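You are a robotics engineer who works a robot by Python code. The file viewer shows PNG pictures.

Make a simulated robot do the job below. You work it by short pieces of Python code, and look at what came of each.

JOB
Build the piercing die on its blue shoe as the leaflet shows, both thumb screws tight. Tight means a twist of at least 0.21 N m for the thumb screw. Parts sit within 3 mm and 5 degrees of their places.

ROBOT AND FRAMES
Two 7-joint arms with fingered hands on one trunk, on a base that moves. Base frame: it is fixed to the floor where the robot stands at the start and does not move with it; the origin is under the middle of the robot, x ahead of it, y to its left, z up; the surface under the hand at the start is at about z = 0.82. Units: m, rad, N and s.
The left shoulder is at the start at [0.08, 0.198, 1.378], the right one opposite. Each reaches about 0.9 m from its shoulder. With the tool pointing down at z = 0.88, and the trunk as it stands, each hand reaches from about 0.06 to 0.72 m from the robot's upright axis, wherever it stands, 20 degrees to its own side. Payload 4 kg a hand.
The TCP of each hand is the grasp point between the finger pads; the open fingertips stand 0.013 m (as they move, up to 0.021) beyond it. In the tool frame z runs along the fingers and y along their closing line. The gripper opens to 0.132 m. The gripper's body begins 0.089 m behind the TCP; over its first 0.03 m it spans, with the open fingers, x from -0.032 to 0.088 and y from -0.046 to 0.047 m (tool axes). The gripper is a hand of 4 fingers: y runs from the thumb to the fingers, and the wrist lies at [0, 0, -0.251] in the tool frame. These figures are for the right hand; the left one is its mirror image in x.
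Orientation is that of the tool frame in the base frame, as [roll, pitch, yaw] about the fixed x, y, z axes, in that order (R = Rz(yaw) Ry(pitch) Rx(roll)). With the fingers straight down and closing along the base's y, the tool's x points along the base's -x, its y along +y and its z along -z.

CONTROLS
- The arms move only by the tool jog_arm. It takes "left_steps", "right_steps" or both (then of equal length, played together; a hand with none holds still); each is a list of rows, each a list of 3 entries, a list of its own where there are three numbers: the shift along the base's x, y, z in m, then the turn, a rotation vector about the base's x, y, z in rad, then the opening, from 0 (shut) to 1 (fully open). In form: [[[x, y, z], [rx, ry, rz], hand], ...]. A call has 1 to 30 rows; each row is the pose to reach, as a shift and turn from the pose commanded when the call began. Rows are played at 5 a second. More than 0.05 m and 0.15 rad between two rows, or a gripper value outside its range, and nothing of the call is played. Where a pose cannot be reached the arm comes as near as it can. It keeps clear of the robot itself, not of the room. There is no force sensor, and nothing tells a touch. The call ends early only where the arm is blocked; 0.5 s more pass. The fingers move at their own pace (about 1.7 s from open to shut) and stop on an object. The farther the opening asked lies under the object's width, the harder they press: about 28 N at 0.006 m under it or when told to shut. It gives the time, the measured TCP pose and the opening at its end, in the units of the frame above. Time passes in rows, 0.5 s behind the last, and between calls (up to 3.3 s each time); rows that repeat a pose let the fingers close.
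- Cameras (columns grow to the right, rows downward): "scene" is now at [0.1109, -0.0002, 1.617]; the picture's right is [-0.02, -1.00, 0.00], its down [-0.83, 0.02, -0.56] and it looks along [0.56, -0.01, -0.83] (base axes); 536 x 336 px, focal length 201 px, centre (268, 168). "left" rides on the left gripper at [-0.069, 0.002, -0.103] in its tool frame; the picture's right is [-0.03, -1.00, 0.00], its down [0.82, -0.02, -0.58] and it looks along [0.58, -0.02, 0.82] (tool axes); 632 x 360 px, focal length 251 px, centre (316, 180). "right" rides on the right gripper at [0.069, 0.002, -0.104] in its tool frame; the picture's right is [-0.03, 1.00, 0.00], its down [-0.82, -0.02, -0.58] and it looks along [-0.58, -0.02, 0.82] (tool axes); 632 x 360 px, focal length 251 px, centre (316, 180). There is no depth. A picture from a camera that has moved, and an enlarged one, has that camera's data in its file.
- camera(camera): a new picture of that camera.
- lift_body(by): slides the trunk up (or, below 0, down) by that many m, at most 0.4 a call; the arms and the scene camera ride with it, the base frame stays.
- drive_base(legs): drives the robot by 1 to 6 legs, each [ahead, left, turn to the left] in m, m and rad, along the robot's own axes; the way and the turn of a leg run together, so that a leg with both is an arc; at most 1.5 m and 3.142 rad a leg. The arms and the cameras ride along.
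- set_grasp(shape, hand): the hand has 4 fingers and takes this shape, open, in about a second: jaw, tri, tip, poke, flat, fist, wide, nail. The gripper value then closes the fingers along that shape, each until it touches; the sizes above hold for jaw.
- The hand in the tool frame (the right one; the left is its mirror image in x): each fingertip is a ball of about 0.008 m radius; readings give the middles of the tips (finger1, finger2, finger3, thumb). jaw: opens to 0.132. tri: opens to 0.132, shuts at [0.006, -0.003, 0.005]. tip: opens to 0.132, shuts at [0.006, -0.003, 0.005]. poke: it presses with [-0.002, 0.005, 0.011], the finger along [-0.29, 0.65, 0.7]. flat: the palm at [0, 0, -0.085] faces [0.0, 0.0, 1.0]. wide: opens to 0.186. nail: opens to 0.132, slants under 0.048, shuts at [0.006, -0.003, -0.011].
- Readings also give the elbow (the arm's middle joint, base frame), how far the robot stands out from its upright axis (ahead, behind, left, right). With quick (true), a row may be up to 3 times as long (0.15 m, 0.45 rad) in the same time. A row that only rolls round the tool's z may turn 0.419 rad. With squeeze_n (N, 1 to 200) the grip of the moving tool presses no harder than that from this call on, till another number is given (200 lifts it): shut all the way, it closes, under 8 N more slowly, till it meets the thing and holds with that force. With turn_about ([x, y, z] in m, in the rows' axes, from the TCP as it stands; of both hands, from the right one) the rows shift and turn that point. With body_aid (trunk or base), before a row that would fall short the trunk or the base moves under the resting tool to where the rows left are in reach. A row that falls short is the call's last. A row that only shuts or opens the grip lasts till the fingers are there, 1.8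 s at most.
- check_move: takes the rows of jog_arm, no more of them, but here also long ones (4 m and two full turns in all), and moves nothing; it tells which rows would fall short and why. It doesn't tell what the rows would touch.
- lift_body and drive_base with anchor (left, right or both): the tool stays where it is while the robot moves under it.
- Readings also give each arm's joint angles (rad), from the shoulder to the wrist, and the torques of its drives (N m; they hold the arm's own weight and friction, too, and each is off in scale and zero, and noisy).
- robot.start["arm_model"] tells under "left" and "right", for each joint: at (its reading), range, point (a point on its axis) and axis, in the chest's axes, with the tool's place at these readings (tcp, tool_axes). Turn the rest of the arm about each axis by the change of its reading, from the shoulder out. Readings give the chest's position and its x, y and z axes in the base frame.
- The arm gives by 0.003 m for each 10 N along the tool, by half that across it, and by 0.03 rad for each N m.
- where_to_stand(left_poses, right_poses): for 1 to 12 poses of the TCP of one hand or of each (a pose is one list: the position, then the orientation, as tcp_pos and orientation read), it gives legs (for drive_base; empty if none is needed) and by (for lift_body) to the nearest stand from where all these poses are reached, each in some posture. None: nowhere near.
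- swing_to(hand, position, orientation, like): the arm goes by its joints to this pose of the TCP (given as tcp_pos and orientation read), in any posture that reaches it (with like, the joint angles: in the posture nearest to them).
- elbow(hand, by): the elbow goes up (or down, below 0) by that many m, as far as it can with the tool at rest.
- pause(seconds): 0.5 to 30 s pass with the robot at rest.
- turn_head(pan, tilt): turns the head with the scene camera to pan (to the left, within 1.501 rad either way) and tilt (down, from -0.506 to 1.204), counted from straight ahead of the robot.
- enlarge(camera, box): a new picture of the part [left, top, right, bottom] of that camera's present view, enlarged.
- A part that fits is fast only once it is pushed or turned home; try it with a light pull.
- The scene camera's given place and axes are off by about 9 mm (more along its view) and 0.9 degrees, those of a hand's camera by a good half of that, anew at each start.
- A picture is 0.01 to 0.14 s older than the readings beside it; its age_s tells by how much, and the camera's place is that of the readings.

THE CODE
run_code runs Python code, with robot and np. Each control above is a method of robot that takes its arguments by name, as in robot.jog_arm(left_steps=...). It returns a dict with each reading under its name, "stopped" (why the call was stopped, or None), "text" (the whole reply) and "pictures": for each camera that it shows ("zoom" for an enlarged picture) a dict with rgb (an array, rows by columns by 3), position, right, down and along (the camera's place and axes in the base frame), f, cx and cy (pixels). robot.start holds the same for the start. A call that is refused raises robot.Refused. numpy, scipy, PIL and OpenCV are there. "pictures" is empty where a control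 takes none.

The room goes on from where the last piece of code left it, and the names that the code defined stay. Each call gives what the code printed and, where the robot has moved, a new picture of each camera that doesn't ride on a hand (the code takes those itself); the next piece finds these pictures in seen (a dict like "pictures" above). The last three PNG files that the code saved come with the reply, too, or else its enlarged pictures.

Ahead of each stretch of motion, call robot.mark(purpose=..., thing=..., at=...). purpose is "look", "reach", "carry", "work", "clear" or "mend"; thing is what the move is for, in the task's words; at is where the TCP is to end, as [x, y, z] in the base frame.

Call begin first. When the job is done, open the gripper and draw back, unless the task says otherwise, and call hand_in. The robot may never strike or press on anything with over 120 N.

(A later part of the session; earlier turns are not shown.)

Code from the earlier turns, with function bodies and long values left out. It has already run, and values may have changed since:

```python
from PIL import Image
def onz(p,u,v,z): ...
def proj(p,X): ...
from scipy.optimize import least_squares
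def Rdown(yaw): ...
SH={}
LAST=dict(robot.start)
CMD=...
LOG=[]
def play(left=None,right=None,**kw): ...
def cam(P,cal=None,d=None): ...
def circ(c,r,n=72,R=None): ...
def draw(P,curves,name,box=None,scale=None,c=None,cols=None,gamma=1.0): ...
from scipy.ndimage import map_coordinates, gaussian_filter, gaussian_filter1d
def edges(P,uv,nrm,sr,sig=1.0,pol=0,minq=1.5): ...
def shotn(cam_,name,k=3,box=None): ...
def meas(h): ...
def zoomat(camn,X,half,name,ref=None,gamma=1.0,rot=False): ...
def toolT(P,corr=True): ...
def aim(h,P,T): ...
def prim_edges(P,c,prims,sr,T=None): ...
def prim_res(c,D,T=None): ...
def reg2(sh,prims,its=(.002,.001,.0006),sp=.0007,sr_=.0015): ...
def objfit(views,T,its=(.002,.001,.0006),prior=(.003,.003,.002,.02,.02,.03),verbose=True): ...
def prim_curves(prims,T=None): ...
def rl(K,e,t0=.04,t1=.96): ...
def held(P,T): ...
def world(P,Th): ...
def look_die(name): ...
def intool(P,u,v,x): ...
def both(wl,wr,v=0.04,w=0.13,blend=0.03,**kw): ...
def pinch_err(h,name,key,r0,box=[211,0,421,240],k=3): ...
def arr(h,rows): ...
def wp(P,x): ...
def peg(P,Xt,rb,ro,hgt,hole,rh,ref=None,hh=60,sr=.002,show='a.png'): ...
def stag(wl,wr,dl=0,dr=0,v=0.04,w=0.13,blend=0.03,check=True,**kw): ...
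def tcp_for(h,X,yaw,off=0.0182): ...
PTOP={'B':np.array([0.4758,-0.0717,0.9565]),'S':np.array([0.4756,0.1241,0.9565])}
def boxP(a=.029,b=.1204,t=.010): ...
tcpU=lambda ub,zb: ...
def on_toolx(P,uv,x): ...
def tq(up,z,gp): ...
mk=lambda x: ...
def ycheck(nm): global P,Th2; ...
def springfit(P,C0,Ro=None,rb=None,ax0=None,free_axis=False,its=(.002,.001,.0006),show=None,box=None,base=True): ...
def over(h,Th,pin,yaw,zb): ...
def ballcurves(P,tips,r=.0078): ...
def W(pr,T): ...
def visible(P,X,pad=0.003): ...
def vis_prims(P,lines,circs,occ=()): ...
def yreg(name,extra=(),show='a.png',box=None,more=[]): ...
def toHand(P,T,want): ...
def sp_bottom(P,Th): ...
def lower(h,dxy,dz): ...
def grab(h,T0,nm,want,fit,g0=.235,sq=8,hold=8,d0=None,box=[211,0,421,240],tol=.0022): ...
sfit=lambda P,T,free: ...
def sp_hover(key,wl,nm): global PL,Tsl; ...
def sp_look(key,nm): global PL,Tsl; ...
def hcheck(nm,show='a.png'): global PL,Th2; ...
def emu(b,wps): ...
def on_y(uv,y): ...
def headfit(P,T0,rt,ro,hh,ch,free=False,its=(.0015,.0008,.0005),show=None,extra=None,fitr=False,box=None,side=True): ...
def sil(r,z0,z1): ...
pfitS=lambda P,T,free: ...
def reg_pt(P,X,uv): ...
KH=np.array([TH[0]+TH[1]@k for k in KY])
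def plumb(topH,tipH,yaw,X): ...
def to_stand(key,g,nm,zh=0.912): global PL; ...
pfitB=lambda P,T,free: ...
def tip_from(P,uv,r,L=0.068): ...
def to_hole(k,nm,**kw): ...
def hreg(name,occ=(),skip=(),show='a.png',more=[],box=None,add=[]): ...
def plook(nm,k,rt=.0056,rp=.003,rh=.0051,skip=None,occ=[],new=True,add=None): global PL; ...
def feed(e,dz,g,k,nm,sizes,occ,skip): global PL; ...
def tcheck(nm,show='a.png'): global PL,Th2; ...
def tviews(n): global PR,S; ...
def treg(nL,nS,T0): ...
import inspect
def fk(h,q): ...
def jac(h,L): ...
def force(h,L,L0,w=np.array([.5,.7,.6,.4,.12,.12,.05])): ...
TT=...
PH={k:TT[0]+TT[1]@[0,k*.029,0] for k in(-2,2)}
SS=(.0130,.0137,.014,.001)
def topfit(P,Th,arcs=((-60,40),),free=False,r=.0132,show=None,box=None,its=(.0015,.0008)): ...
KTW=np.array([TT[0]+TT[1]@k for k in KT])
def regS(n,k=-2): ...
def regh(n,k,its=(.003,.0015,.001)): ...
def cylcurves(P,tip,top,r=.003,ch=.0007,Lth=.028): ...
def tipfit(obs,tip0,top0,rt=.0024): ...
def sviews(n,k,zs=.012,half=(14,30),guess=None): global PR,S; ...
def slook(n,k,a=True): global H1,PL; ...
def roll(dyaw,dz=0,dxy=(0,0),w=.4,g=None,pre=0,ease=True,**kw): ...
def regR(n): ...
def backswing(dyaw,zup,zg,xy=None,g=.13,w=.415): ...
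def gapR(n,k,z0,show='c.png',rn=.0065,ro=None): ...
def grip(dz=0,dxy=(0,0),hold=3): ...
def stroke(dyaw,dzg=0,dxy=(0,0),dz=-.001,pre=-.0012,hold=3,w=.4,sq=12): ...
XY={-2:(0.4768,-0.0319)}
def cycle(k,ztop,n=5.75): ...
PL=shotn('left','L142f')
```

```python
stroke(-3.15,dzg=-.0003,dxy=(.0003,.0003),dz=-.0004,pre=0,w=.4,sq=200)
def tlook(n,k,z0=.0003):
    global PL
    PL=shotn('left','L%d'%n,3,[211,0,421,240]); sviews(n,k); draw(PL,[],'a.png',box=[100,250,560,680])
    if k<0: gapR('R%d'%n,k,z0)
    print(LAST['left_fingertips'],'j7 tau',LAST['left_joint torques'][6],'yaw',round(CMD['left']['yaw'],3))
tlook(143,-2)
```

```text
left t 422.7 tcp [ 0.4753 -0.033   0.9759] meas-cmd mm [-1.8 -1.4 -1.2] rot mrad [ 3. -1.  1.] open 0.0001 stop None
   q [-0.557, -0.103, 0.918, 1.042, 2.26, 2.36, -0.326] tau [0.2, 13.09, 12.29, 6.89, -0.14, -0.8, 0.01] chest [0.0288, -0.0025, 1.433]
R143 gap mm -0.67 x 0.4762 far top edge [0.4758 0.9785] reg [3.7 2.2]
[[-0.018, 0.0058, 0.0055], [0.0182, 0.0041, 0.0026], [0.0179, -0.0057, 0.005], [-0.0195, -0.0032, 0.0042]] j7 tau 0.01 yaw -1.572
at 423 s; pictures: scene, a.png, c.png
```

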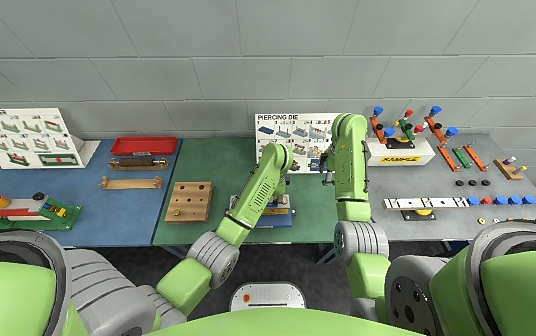

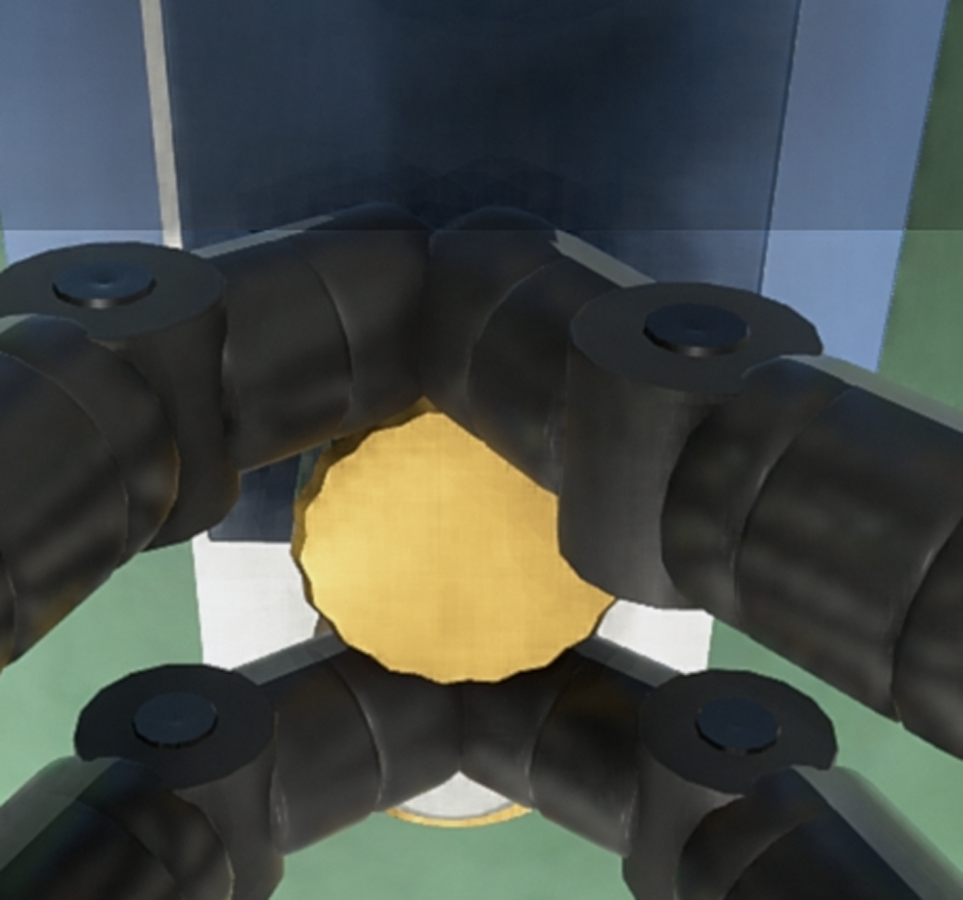

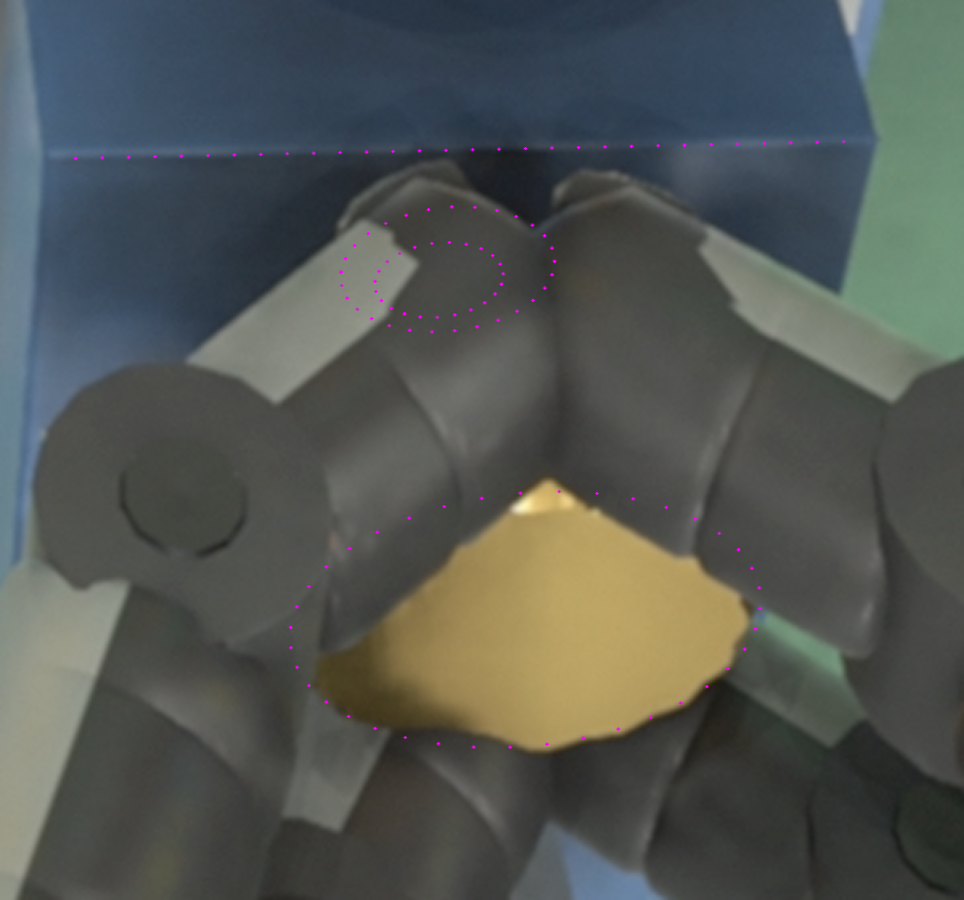

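```python
def flute(P,ztop,k,arc=(-95,75),verbose=True):
    """angle of the flutes (deg, mod 22.5) in the hand and in the world, from the far rim"""
    c=cam(P); t,R=toolT(P); e=R@[1,0,0]; a0=np.degrees(np.arctan2(e[1],e[0])); C=t+R@np.array([0,-.0007,0]); C[2]=ztop-.001
    th=np.radians(a0+np.linspace(*arc,140))
    for it,sr in enumerate((.002,.0012,.0008)):
        u=np.c_[np.cos(th),np.sin(th),0*th]; uv=proj(c,C+.0136*u); nr=proj(c,C+.0137*u)-uv; nr/=np.linalg.norm(nr,axis=1)[:,None]
        E,ok=edges(P,uv,nr,sr*c['f']/np.linalg.norm(C-c['position'])); X=np.array([onz(c,*q,C[2]) for q in E[ok]])
        def f(x):
            d=X[:,:2]-x[:2]; an=np.arctan2(d[:,1],d[:,0]); return (np.linalg.norm(d,axis=1)-x[2]-x[3]*np.cos(16*an)-x[4]*np.sin(16*an))*1e3
        s=least_squares(f,[C[0],C[1],.0136,0,0],x_scale=1e-3,loss='soft_l1',f_scale=.1); C[:2]=s.x[:2]
    ph=np.degrees(np.arctan2(s.x[4],s.x[3]))/16
    if verbose: print(P['name'],'flute world %.1f hand %.1f amp %.2f r %.2f n %d'%(ph%22.5,(ph-a0)%22.5,np.hypot(*s.x[3:])*1e3,s.x[2]*1e3,ok.sum()),'hand yaw %.1f'%a0,'centre in hand',np.round((R.T@(C-t))*1e3,1))
    return ph%22.5
for n,z in(('L136',.984),('L137',.983),('L138',.983),('L139',.982),('L140',.982),('L141',.980),('L142',.979),('L143',.9785)): flute(SH[n],z,-2)
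play(left=roll(-1.0,w=.34,ease=False)); tlook(144,-2); flute(PL,.9785,-2)
```

```text
L136 flute world 14.3 hand 14.3 amp 0.06 r 12.99 n 100 hand yaw 90.0 centre in hand [ 1.3 -1.3 -1.7]
L137 flute world 11.0 hand 17.1 amp 0.12 r 13.09 n 95 hand yaw 173.9 centre in hand [-0.  -0.8 -3.1]
L138 flute world 8.7 hand 22.0 amp 0.10 r 13.12 n 92 hand yaw 76.7 centre in hand [ 0.7 -0.9  1.8]
L139 flute world 5.2 hand 19.4 amp 0.07 r 12.91 n 83 hand yaw 120.8 centre in hand [ 0.6 -0.3 -1.2]
L140 flute world 7.9 hand 7.3 amp 0.07 r 12.92 n 83 hand yaw 90.6 centre in hand [-0.9 -1.2 -1.3]
L141 flute world 16.1 hand 15.4 amp 0.05 r 13.01 n 96 hand yaw 90.6 centre in hand [ 0.5 -0.5 -1.3]
L142 flute world 11.7 hand 11.0 amp 0.01 r 13.03 n 93 hand yaw 90.7 centre in hand [ 1.4 -0.4 -0. ]
L143 flute world 5.4 hand 5.5 amp 0.02 r 13.64 n 127 hand yaw -90.0 centre in hand [-1.2 -1.  -1.4]
left t 423.8 tcp [ 0.4758 -0.0315  0.976 ] meas-cmd mm [-1.3  0.1 -1.1] rot mrad [ 3. -0. -1.] open 0.0001 stop None
   q [-0.557, -0.169, 1.093, 0.871, 2.328, 2.253, -1.257] tau [-0.52, 13.65, 13.74, 7.7, 0.28, -1.02, -0.04] chest [0.0275, -0.0012, 1.4328]
R144 gap mm 0.21 x 0.4762 far top edge [0.4752 0.9787] reg [-2.4  2.9]
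[[-0.018, 0.0058, 0.0055], [0.0182, 0.0041, 0.0026], [0.0179, -0.0057, 0.005], [-0.0188, -0.003, 0.0031]] j7 tau -0.04 yaw -2.572
L144 flute world 3.8 hand 16.2 amp 0.11 r 13.35 n 114 hand yaw -147.4 centre in hand [ 0.2 -0.7 -0.4]
at 424 s; pictures: scene, a.png, c.png
```

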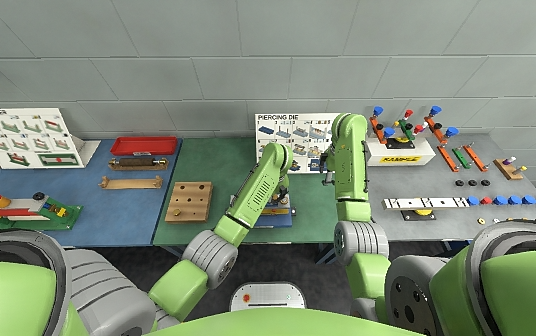

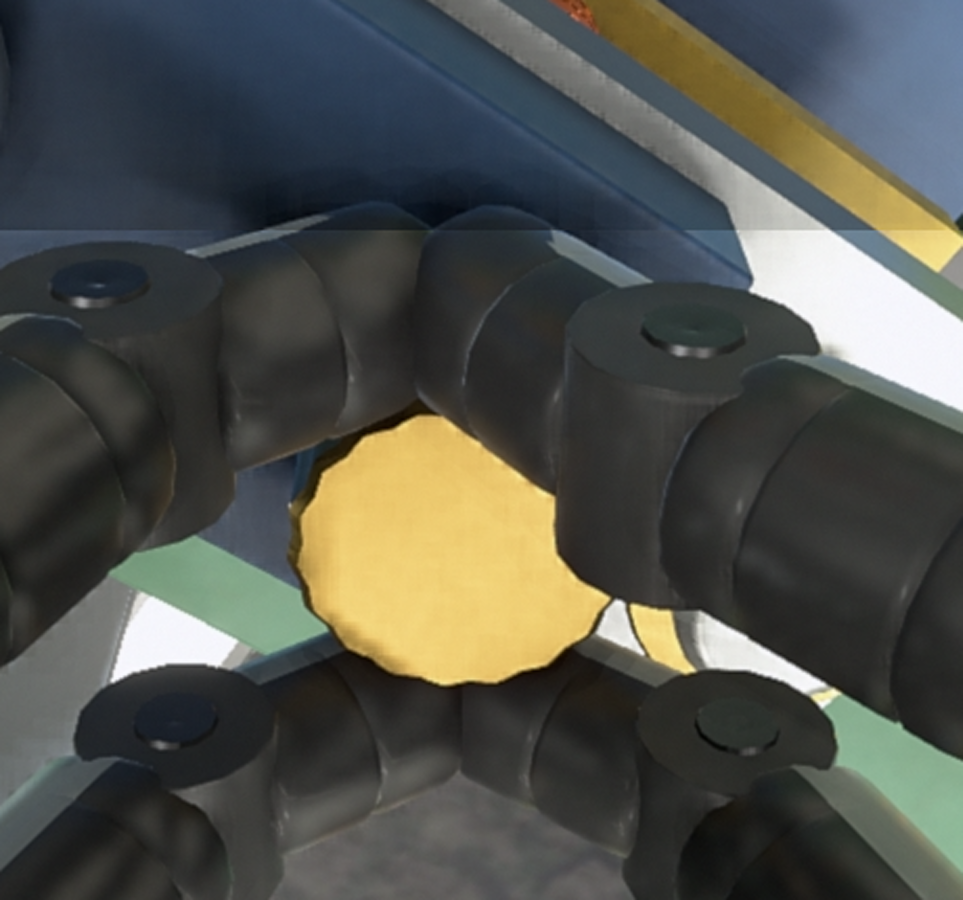

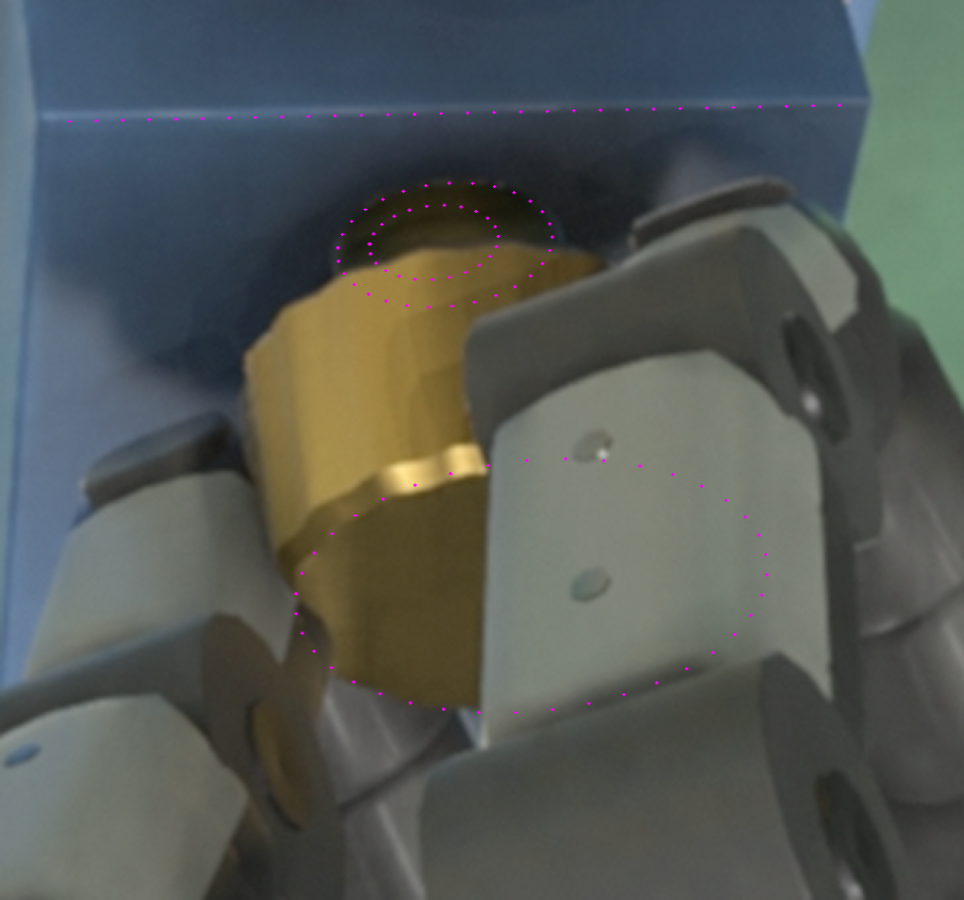

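```python
Z=zoomat('left',meas('left')+[0,0,.002],30,'a.png'); Z['name']='Z144'; SH['Z144']=Z
PR=zoomat('right',PH[-2]+[0,0,-.012],60,None); draw(PR,prim_curves([rl(KTW,3),('c',PTOP['B'],.0094),rl(KH,0),rl(KH,2)]),'c.png',gamma=.8)
S=zoomat('scene',np.array([0.4756,-0.02,0.95]),16,'b.png')
print(LAST['right_tcp_pos'],LAST['right_orientation'],[ (L['right_tcp_pos'],L['right_orientation']) for L in LOG[-4:]])
```

```text
[0.5355, -0.2386, 1.0311] [3.141, -0.003, -1.568] [([0.535, -0.2395, 1.0315], [3.141, -0.003, -1.568]), ([0.5364, -0.2393, 1.0305], [3.141, -0.003, -1.568]), ([0.5361, -0.2392, 1.0306], [3.141, -0.003, -1.568]), ([0.5355, -0.2386, 1.0311], [3.141, -0.003, -1.568])]
at 424 s; pictures: a.png, c.png, b.png
```

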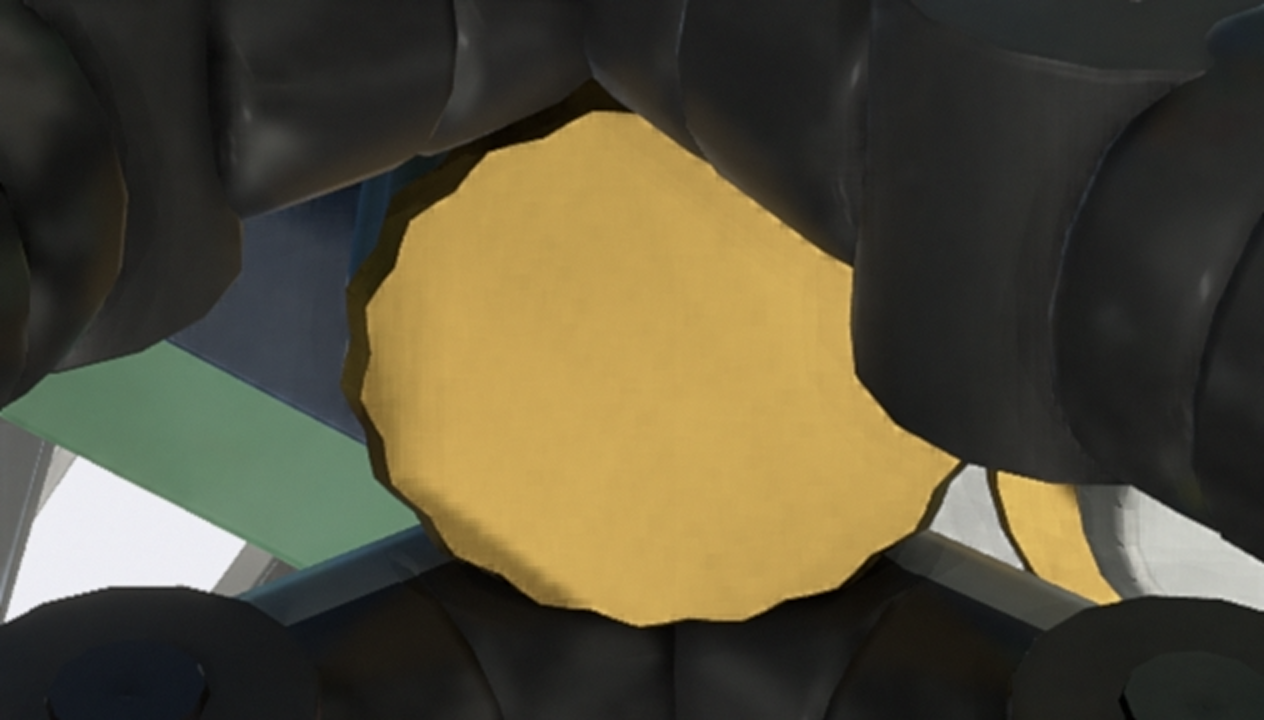

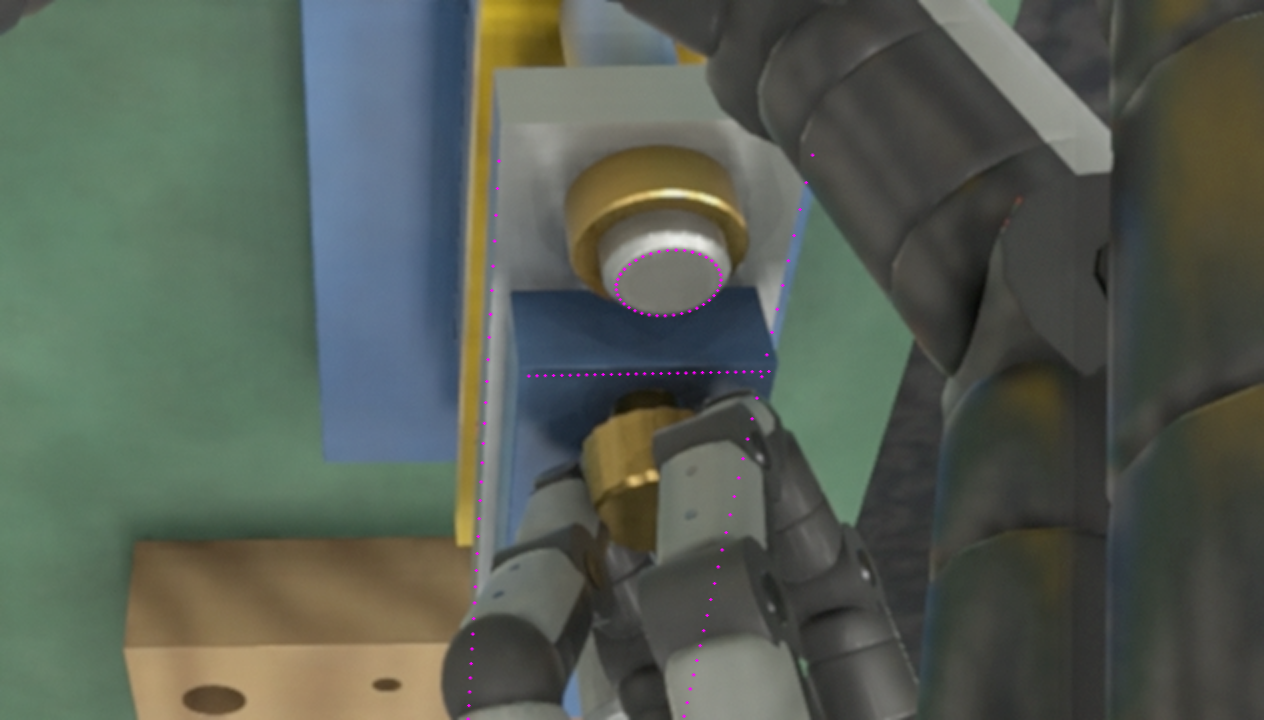

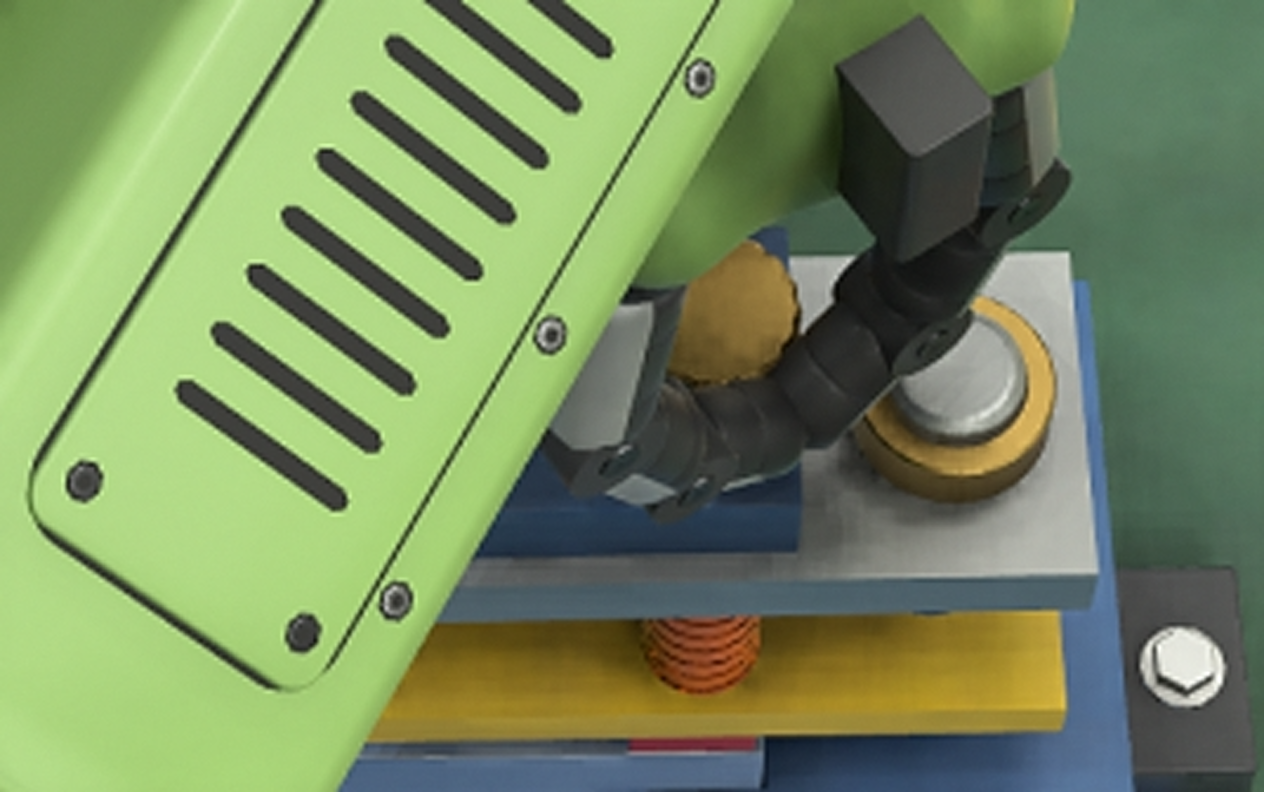

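```python
ims=[]
for n in('R138','R142','R143','R144'):
    P=SH[n]; print(n,P['cx'],P['cy'],P['f'],np.round(P['position'],4),np.round(P['along'],4),P.get('age_s'))
    ims.append(draw(P,[circ(PTOP['B'],.0094,60)],None,c=cam(P,d=np.zeros(6)),box=[100,0,500,200],scale=1.55,gamma=.7)[0])
Image.fromarray(np.vstack([np.hstack(ims[:2]),np.hstack(ims[2:])])).save('a.png')
```

```text
R138 -12.5 -501.0 1508.6 [ 0.5335 -0.3073  1.1366] [ 0.0126  0.5738 -0.8189] 0.037
R142 -14.3 -502.8 1508.6 [ 0.5338 -0.3074  1.1364] [ 0.0124  0.5738 -0.8189] 0.021
R143 -12.5 -501.6 1508.6 [ 0.5335 -0.3072  1.1365] [ 0.0123  0.5738 -0.8189] 0.029
R144 -11.3 -510.0 1508.6 [ 0.5331 -0.3071  1.1346] [ 0.0122  0.5743 -0.8186] 0.015
at 424 s; pictures: a.png
```

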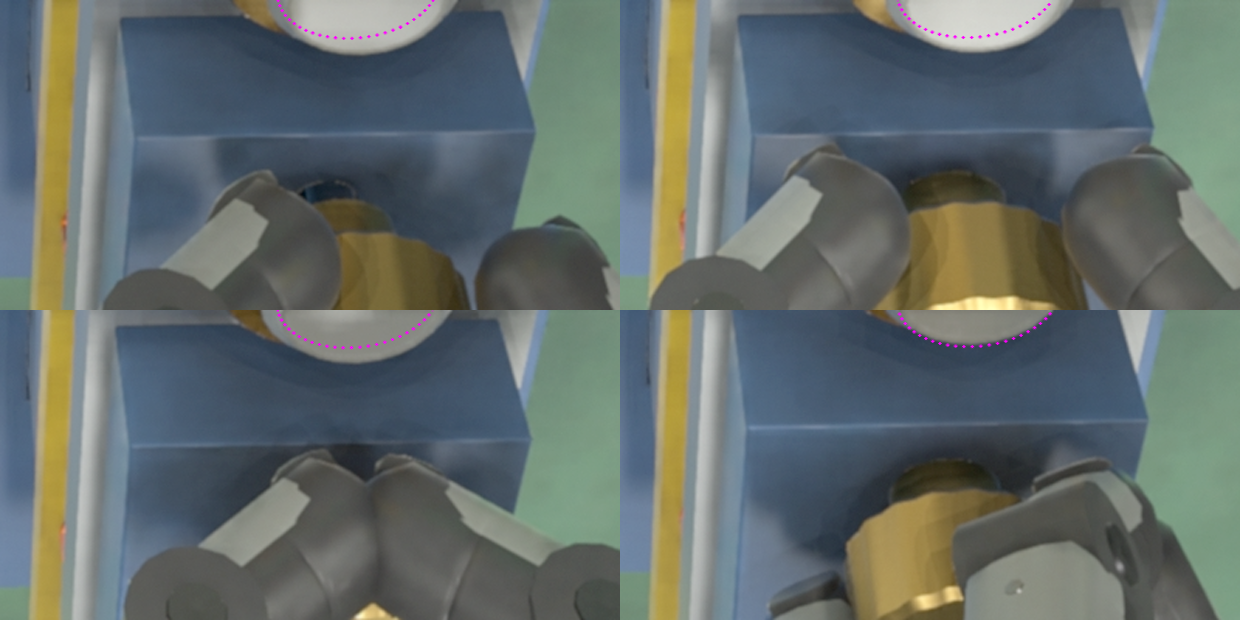

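```python
def flute(P,ztop,arcs=((-60,60),),verbose=True,show=None,C0=None):
    c=cam(P); t,R=toolT(P); e=R@[1,0,0]; a0=np.degrees(np.arctan2(e[1],e[0])); C=t+R@np.array([0,-.0007,0]) if C0 is None else np.array(C0,float); C[2]=ztop
    th=np.radians(a0+np.concatenate([np.arange(a,b,1.0) for a,b in arcs])); F=np.asarray(P['rgb'],float); Y=F[...,0]*.6+F[...,1]*.4-F[...,2]*.25; x=np.array([C[0],C[1],.0131,0,0])
    for it in range(3):
        u=np.c_[np.cos(th),np.sin(th),0*th]; rs=np.arange(.0105,.016,.00005) if it==0 else np.arange(.0118,.0145,.00003)
        Q=proj(c,(np.r_[x[:2],ztop]+rs[None,:,None]*u[:,None,:]).reshape(-1,3))-.5; pr=map_coordinates(Y,[Q[:,1],Q[:,0]],order=1,mode='nearest').reshape(len(th),-1)
        g=-gaussian_filter1d(pr,3,axis=1,order=1); i=np.array([np.argmax((gg>.5*gg.max())&(np.r_[np.diff(gg),0]<=0)) for gg in g]); X=np.r_[x[:2],ztop]+rs[i][:,None]*u
        def f(y):
            d=X[:,:2]-y[:2]; an=np.arctan2(d[:,1],d[:,0]); return np.r_[(np.linalg.norm(d,axis=1)-y[2]-y[3]*np.cos(16*an)-y[4]*np.sin(16*an))*1e3,(y[2]-.013)*1e3*2]
        x=least_squares(f,x,x_scale=1e-3,loss='soft_l1',f_scale=.08).x
    ph=np.degrees(np.arctan2(x[4],x[3]))/16; C[:2]=x[:2]
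    if verbose: print(P['name'],'flute world %.1f hand %.1f amp %.2f r %.2f mad %.2f'%(ph%22.5,(ph-a0)%22.5,np.hypot(*x[3:])*1e3,x[2]*1e3,np.median(np.abs(f(x)))),'hand yaw %.1f'%a0,'centre in hand',np.round((R.T@(C-t))*1e3,1))
    if show: an=np.radians(ph+22.5*np.arange(16)); draw(P,[X,C+.0125*np.c_[np.cos(an),np.sin(an),0*an]],show,box=[100,250,560,680] if P['rgb'].shape[0]>400 else None)
    return ph%22.5
for arcs in(((-55,130),),((-130,55),)):
  for n,z in(('L136',.984),('L137',.983),('L142',.979),('L143',.9785),('L144',.9785),('Z144',.9785)): flute(SH[n],z,arcs,show='a.png' if arcs[0][0]==-55 else 'b.png')
```

```text
L136 flute world 15.1 hand 15.0 amp 0.19 r 12.21 mad 0.11 hand yaw 90.0 centre in hand [ 1.3 -1.3 -2.7]
L137 flute world 8.7 hand 14.8 amp 0.17 r 12.24 mad 0.10 hand yaw 173.9 centre in hand [ 0.1 -0.9 -4.1]
L142 flute world 14.2 hand 13.5 amp 0.01 r 12.84 mad 0.13 hand yaw 90.7 centre in hand [ 0.7 -0.3 -1. ]
L143 flute world 15.3 hand 15.3 amp 0.05 r 12.90 mad 0.14 hand yaw -90.0 centre in hand [-1.2 -0.9 -2.4]
L144 flute world 3.3 hand 15.6 amp 0.12 r 12.60 mad 0.12 hand yaw -147.4 centre in hand [ 0.2 -0.7 -1.4]
Z144 flute world 4.2 hand 16.6 amp 0.14 r 12.47 mad 0.13 hand yaw -147.4 centre in hand [ 0.2 -0.7 -1.4]
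L136 flute world 0.2 hand 0.2 amp 0.01 r 12.88 mad 0.14 hand yaw 90.0 centre in hand [ 0.5 -1.3 -2.7]
L137 flute world 3.2 hand 9.2 amp 0.02 r 12.76 mad 0.13 hand yaw 173.9 centre in hand [-0.6 -0.8 -4.1]
L142 flute world 6.8 hand 6.1 amp 0.03 r 12.82 mad 0.13 hand yaw 90.7 centre in hand [ 0.8 -0.4 -1. ]
L143 flute world 9.4 hand 9.4 amp 0.02 r 12.82 mad 0.13 hand yaw -90.0 centre in hand [-1.1 -1.  -2.4]
L144 flute world 22.2 hand 12.1 amp 0.02 r 12.92 mad 0.12 hand yaw -147.4 centre in hand [-0.2 -0.7 -1.4]
Z144 flute world 19.2 hand 9.1 amp 0.01 r 12.88 mad 0.13 hand yaw -147.4 centre in hand [-0.2 -0.7 -1.4]
at 424 s; pictures: a.png, b.png
```

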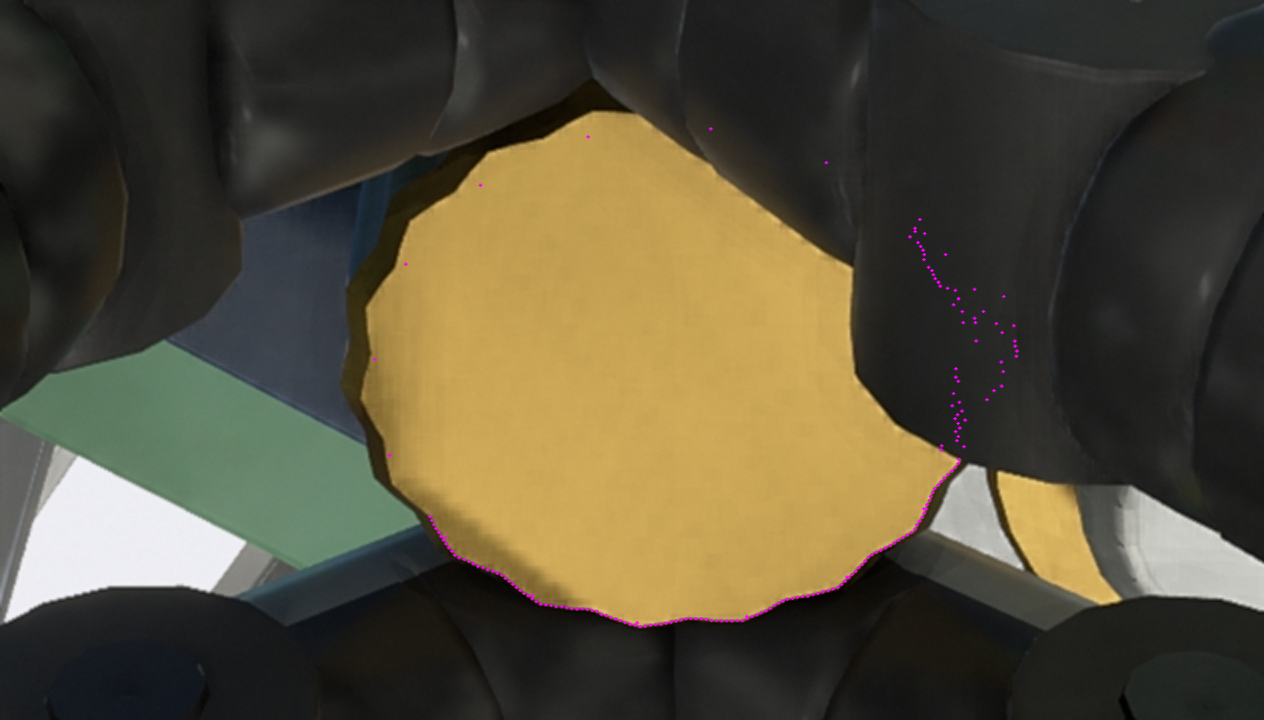

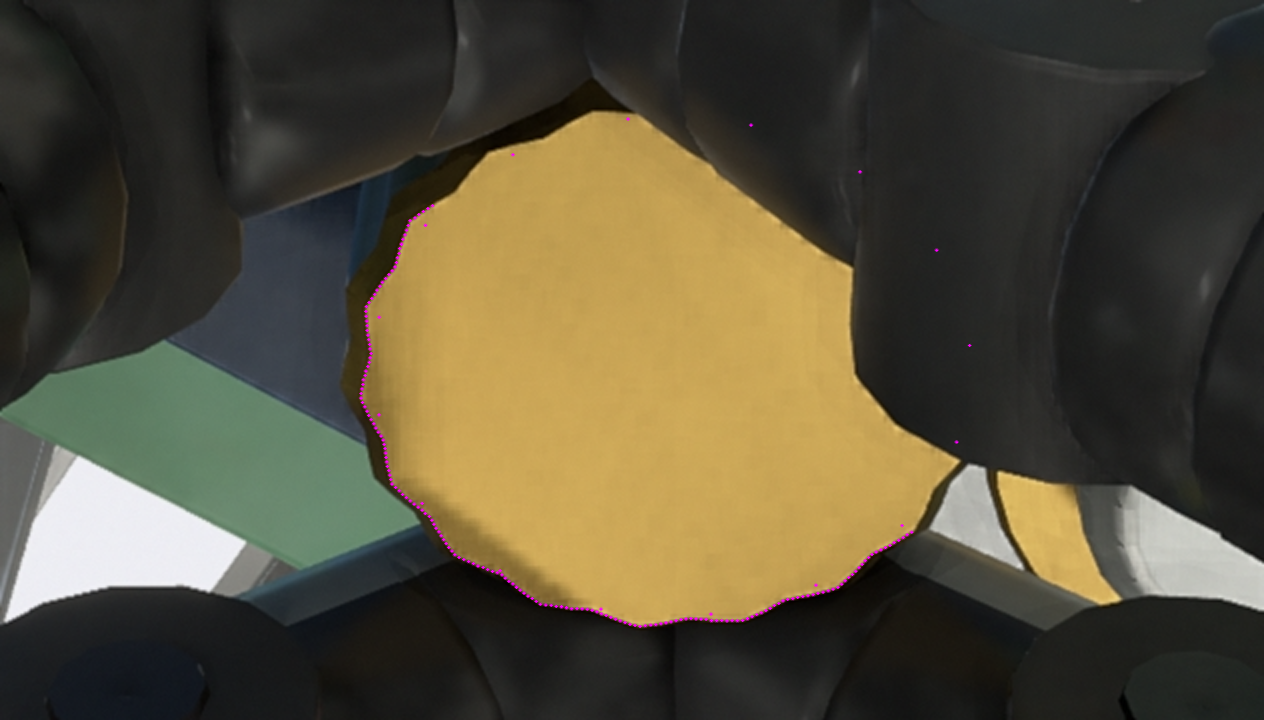

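```python
src=inspect.getsource(flute).replace('16*an','18*an').replace('/16','/18').replace('22.5','20').replace('arange(16)','arange(18)').replace('arcs=((-60,60),)','arcs=((-130,55),)')
exec(src)
for n,z in(('L136',.984),('L137',.983),('L138',.983),('L139',.982),('L140',.982),('L141',.980),('L142',.979),('L143',.9785),('L144',.9785),('Z144',.9785)): flute(SH[n],z)
```

```text
L136 flute world 2.7 hand 12.7 amp 0.21 r 12.87 mad 0.04 hand yaw 90.0 centre in hand [ 0.6 -1.3 -2.7]
L137 flute world 7.9 hand 14.0 amp 0.21 r 12.71 mad 0.02 hand yaw 173.9 centre in hand [-0.5 -0.8 -4.1]
L138 flute world 16.8 hand 0.1 amp 0.21 r 12.80 mad 0.02 hand yaw 76.7 centre in hand [ 0.2 -0.9  0.8]
L139 flute world 17.0 hand 16.2 amp 0.20 r 12.80 mad 0.02 hand yaw 120.8 centre in hand [-0.2 -0.4 -2.2]
L140 flute world 17.1 hand 6.5 amp 0.21 r 12.63 mad 0.02 hand yaw 90.6 centre in hand [-1.4 -1.2 -2.3]
L141 flute world 3.1 hand 12.5 amp 0.21 r 12.74 mad 0.02 hand yaw 90.6 centre in hand [-0.1 -0.5 -2.3]
L142 flute world 19.9 hand 9.2 amp 0.21 r 12.78 mad 0.02 hand yaw 90.7 centre in hand [ 0.8 -0.4 -1. ]
L143 flute world 3.0 hand 13.1 amp 0.20 r 12.78 mad 0.02 hand yaw -90.0 centre in hand [-1.  -1.  -2.4]
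L144 flute world 7.4 hand 14.8 amp 0.21 r 12.89 mad 0.03 hand yaw -147.4 centre in hand [-0.2 -0.7 -1.4]
Z144 flute world 7.5 hand 14.9 amp 0.21 r 12.85 mad 0.01 hand yaw -147.4 centre in hand [-0.2 -0.7 -1.4]
at 424 s; pictures: none, as the robot has not moved
```

```python
def tturn(dy,n,k=-2,zt=.9785,w=.3,**kw):
    global Z
    play(left=roll(dy,w=w,ease=False,**kw)); Z=zoomat('left',meas('left')+[0,0,.002],30,'a.png'); Z['name']='Z%d'%n; SH[Z['name']]=Z; flute(Z,zt); print('j7',LAST['left_joint torques'][6],LAST['left_fingertips'])
tturn(-.6,145,dxy=(-.0007,0),dz=-.0005)
```

```text
left t 424.7 tcp [ 0.4759 -0.031   0.9762] meas-cmd mm [-0.5  0.6 -0.4] rot mrad [ 2. -0.  2.] open 0.0001 stop None
   q [-0.555, -0.199, 1.173, 0.794, 2.356, 2.21, -1.827] tau [-0.71, 11.8, 12.29, 6.43, 0.2, -0.16, -0.06] chest [0.0286, -0.0019, 1.4333]
Z145 flute world 8.7 hand 10.3 amp 0.20 r 12.82 mad 0.02 hand yaw 178.4 centre in hand [-0.5 -0.7 -1.5]
j7 -0.06 [[-0.0179, 0.0077, 0.0052], [0.0187, 0.0031, 0.0023], [0.0179, -0.0057, 0.005], [-0.0188, -0.003, 0.0031]]
at 425 s; pictures: scene, a.png
```

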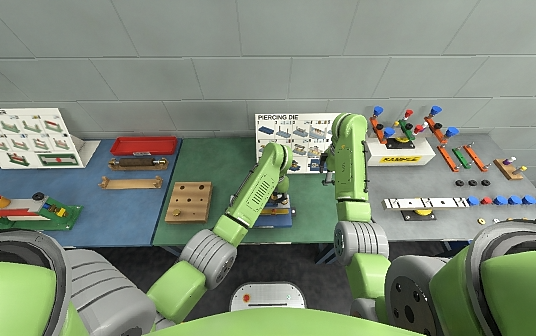

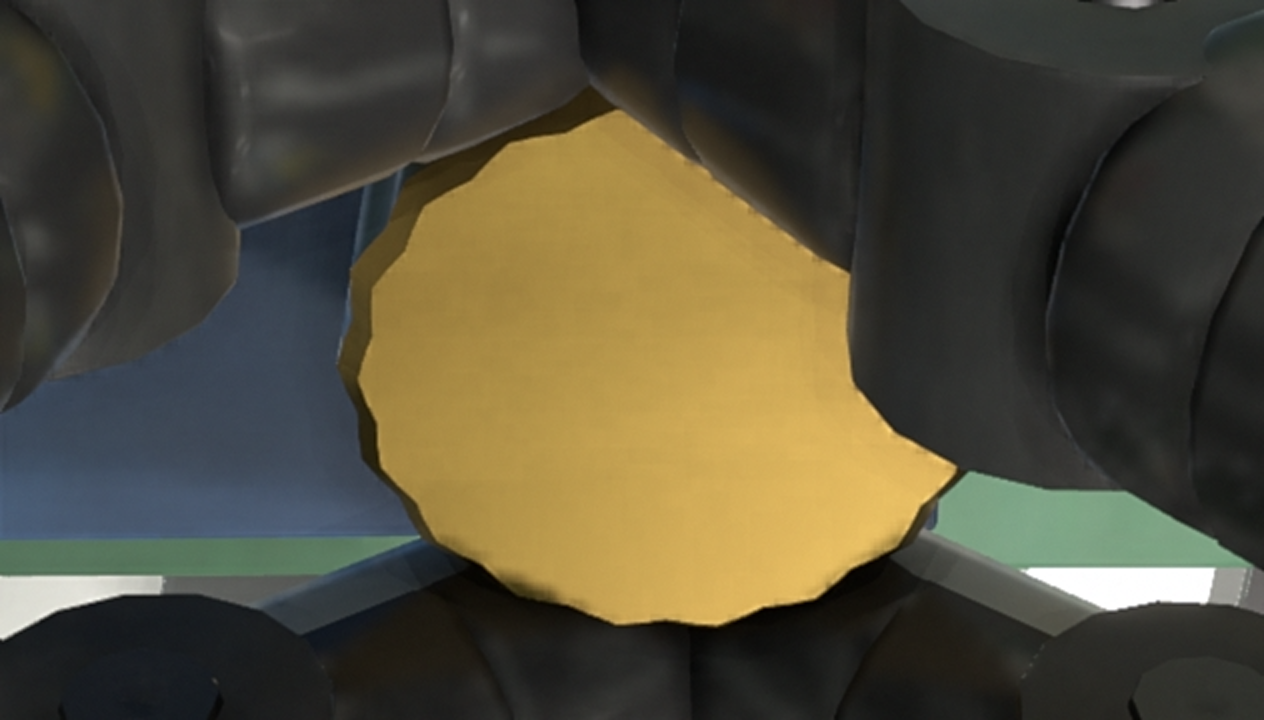

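```python
tturn(-.15,146,w=.15)
```

```text
left t 425.3 tcp [ 0.4748 -0.0314  0.9784] meas-cmd mm [-1.6  0.2  1.8] rot mrad [6. 0. 6.] open 0.0001 stop None
   q [-0.557, -0.208, 1.196, 0.775, 2.358, 2.203, -1.967] tau [-1.38, 11.55, 12.97, 7.09, 0.98, 0.08, -0.09] chest [0.0308, -0.0018, 1.4325]
Z146 flute world 8.4 hand 18.3 amp 0.21 r 12.68 mad 0.02 hand yaw 170.2 centre in hand [-1.2 -1.3 -1.8]
j7 -0.09 [[-0.0179, 0.0077, 0.0052], [0.0187, 0.0031, 0.0023], [0.0179, -0.0057, 0.005], [-0.0189, -0.0025, 0.0034]]
at 425 s; pictures: scene, a.png
```

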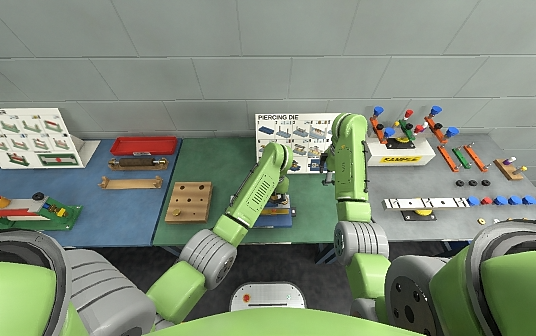

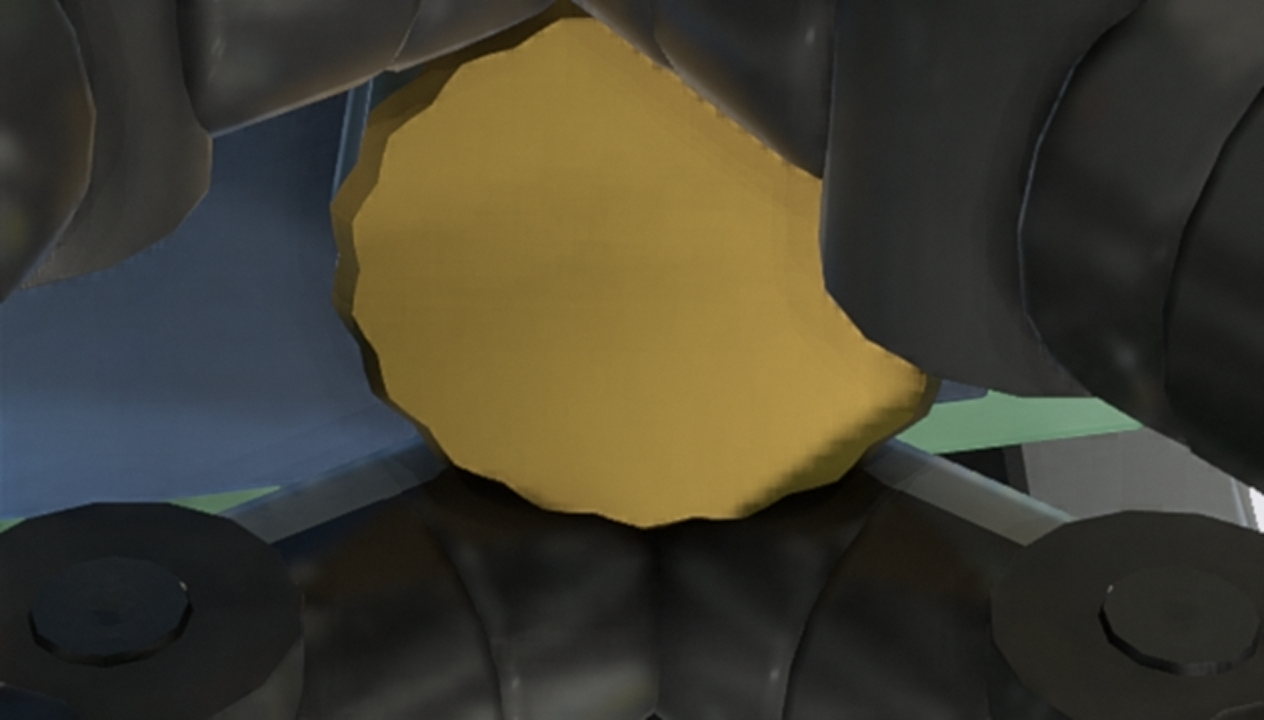

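```python
for i in range(2):
    r=robot.camera(camera='left'); print(r.get('time'),r.get('left_joint torques'),r.get('left_fingertips'))
print([k for k in r.keys()])
print(robot.start['text'][:3000])
```

```text
None None None
None None None
['stopped', 'text', 'taken', 'pictures']
time: 0.0
left_tcp_pos: [0.339, 0.498, 1.0305]
left_orientation: [-3.142, 0.001, -3.141]
left_opening: 0.1316
left_shape: jaw
left_fingertips: [[-0.0177, 0.0746, 0.0046], [0.0179, 0.0741, 0.0049], [0.0179, -0.0735, 0.0046], [-0.018, -0.0746, 0.0051]]
left_joint angles: [0.86, -0.335, 1.412, 0.983, 1.85, 2.857, 2.559]
left_joint torques: [0.2, 8.99, 11.51, 5.52, 0.03, 0.01, 0.03]
left_elbow: [0.1528, 0.2803, 1.1737]
right_tcp_pos: [0.4471, -0.1055, 1.0308]
right_orientation: [3.141, -0.001, 3.14]
right_opening: 0.1323
right_shape: jaw
right_fingertips: [[0.0178, 0.074, 0.0049], [-0.0171, 0.0736, 0.0045], [-0.0182, -0.0741, 0.0048], [0.0188, -0.0748, 0.0046]]
right_joint angles: [-0.244, -0.449, 1.482, 1.026, 1.847, 2.861, 0.52]
right_joint torques: [-0.9, 8.43, 12.33, 7.22, -0.03, 0.1, -0.33]
right_elbow: [0.1664, -0.1756, 1.1713]
trunk travel left (down, up): [-0.788, 0.052]
robot x, y, heading: [-0.0008, 0.0012, 0.0]
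stands out: [0.507, 0.275, 0.582, 0.279]
chest position: [0.0029, 0.0016, 1.3787]
chest axes: [[1.0, 0.0, -0.0015], [0.0, 1.0, -0.0009], [0.0015, 0.0009, 1.0]]
head pan, tilt: [-0.021, 0.974]
at 425 s; pictures: none, as the robot has not moved
```

```python
SHANK=np.array([TT[0][0],TT[0][1],.990])
def fpts(yn,yf):
    """spheres (x,y,z,r) of the four fingers in the tool frame; yn, yf = ball offset of near and far pair"""
    o=[]
    for x,y in((-.018,yn),(.018,yf)):
        for s in(1,-1):
            for u in np.linspace(0,1,6): o.append((x,s*(y+.0178*u),.005-.022*u,.0088))
            for dx in(-.006,0,.006): o.append((x+dx,s*(y+.0178),-.017,.0092))
            for u in np.linspace(0,1,5): o.append((x,s*(y+.0178+.022*u),-.017-.03*u,.0105))
            o.append((x,s*(y+.002),.0125,.002))
    return np.array(o)
def dcyl(X,C,r,zb):
    dr=np.linalg.norm(X[:,:2]-C[:2],axis=1)-r; dz=np.maximum(X[:,2]-C[2],zb-X[:,2])
    return np.where((dr>0)&(dz>0),np.hypot(dr,dz),np.maximum(dr,dz))
def clear(a,yn=None,yf=None,heads=()):
    y=.008+.066*a[4]; F=fpts(y if yn is None else yn,y if yf is None else yf); X=a[:3]+F[:,:3]@Rdown(a[3]).T
    return np.round([(dcyl(X,SHANK,.012,.95)-F[:,3]).min()*1e3]+[(dcyl(X,np.array(h),.014,h[2]-.014)-F[:,3]).min()*1e3 for h in heads],1)
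SC={-2:np.array([.4759,-.0318,.9789])}
def ptcp(k,yaw,z,side=1): return np.r_[SC[k][:2]+side*.018*np.array([np.cos(yaw),np.sin(yaw)]),z]
c=CMD['left']; y0=c['yaw']; yp=-np.pi/2+.65; p0=c['p'].copy(); pe=ptcp(-2,yp,.977); print(y0,pe)
A=[np.r_[p0,y0,.13],np.r_[p0[:2],.9875,y0+.12,.13]]
for i in range(1,5): A.append(np.r_[p0[:2],.9875+.0005*i,y0+.12+.37*i,.13+(.07 if i==4 else 0)])
ya=A[-1][3]
for u,z,g in((.15,.9895,.27),(.45,.989,.27),(.75,.987,.27),(.95,.983,.27),(1,.979,.26),(1,.977,.25)):
    i=len(A)-5; A.append(np.r_[p0[:2]+(pe[:2]-p0[:2])*u,z,ya+(yp-ya)*min(1,i/5.6),g])
A=np.array(A)
for a in A: print(np.round(a,4),clear(a,heads=[SC[-2]]))
for y in np.arange(yp,yp-1.7,-.3): print(round(y,2),clear(np.r_[ptcp(-2,y,.977),y,0],.017,.005),clear(np.r_[ptcp(-2,y,.977),y,.25]))
```

```text
-3.3215926535897924 [ 0.4868 -0.0461  0.977 ]
[ 0.4764 -0.0316  0.9766 -3.3216  0.13  ] [1.9 1.1]
[ 0.4764 -0.0316  0.9875 -3.2016  0.13  ] [10.2  1.8]
[ 0.4764 -0.0316  0.988  -2.8316  0.13  ] [6.7 2.1]
[ 0.4764 -0.0316  0.9885 -2.4616  0.13  ] [6.2 2.2]
[ 0.4764 -0.0316  0.989  -2.0916  0.13  ] [12.   2.4]
[ 0.4764 -0.0316  0.9895 -1.7216  0.2   ] [20.4  5.6]
[ 0.478  -0.0338  0.9895 -1.5786  0.27  ] [27.5  6.9]
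[ 0.4811 -0.0381  0.989  -1.4356  0.27  ] [30.2  2.6]
[ 0.4842 -0.0425  0.987  -1.2926  0.27  ] [31.2 -0.7]
[ 0.4863 -0.0454  0.983  -1.1496  0.27  ] [30.7 -0.8]
[ 0.4868 -0.0461  0.979  -1.0066  0.26  ] [23.7  0.8]
[ 0.4868 -0.0461  0.977  -0.9208  0.25  ] [19.3  1.7]
-0.92 [18.7] [19.3]
-1.22 [29.2] [31.8]
-1.52 [38.5] [40.6]
-1.82 [33.6] [36.6]
-2.12 [23.1] [24.6]
-2.42 [13.] [12.]
at 425 s; pictures: none, as the robot has not moved
```

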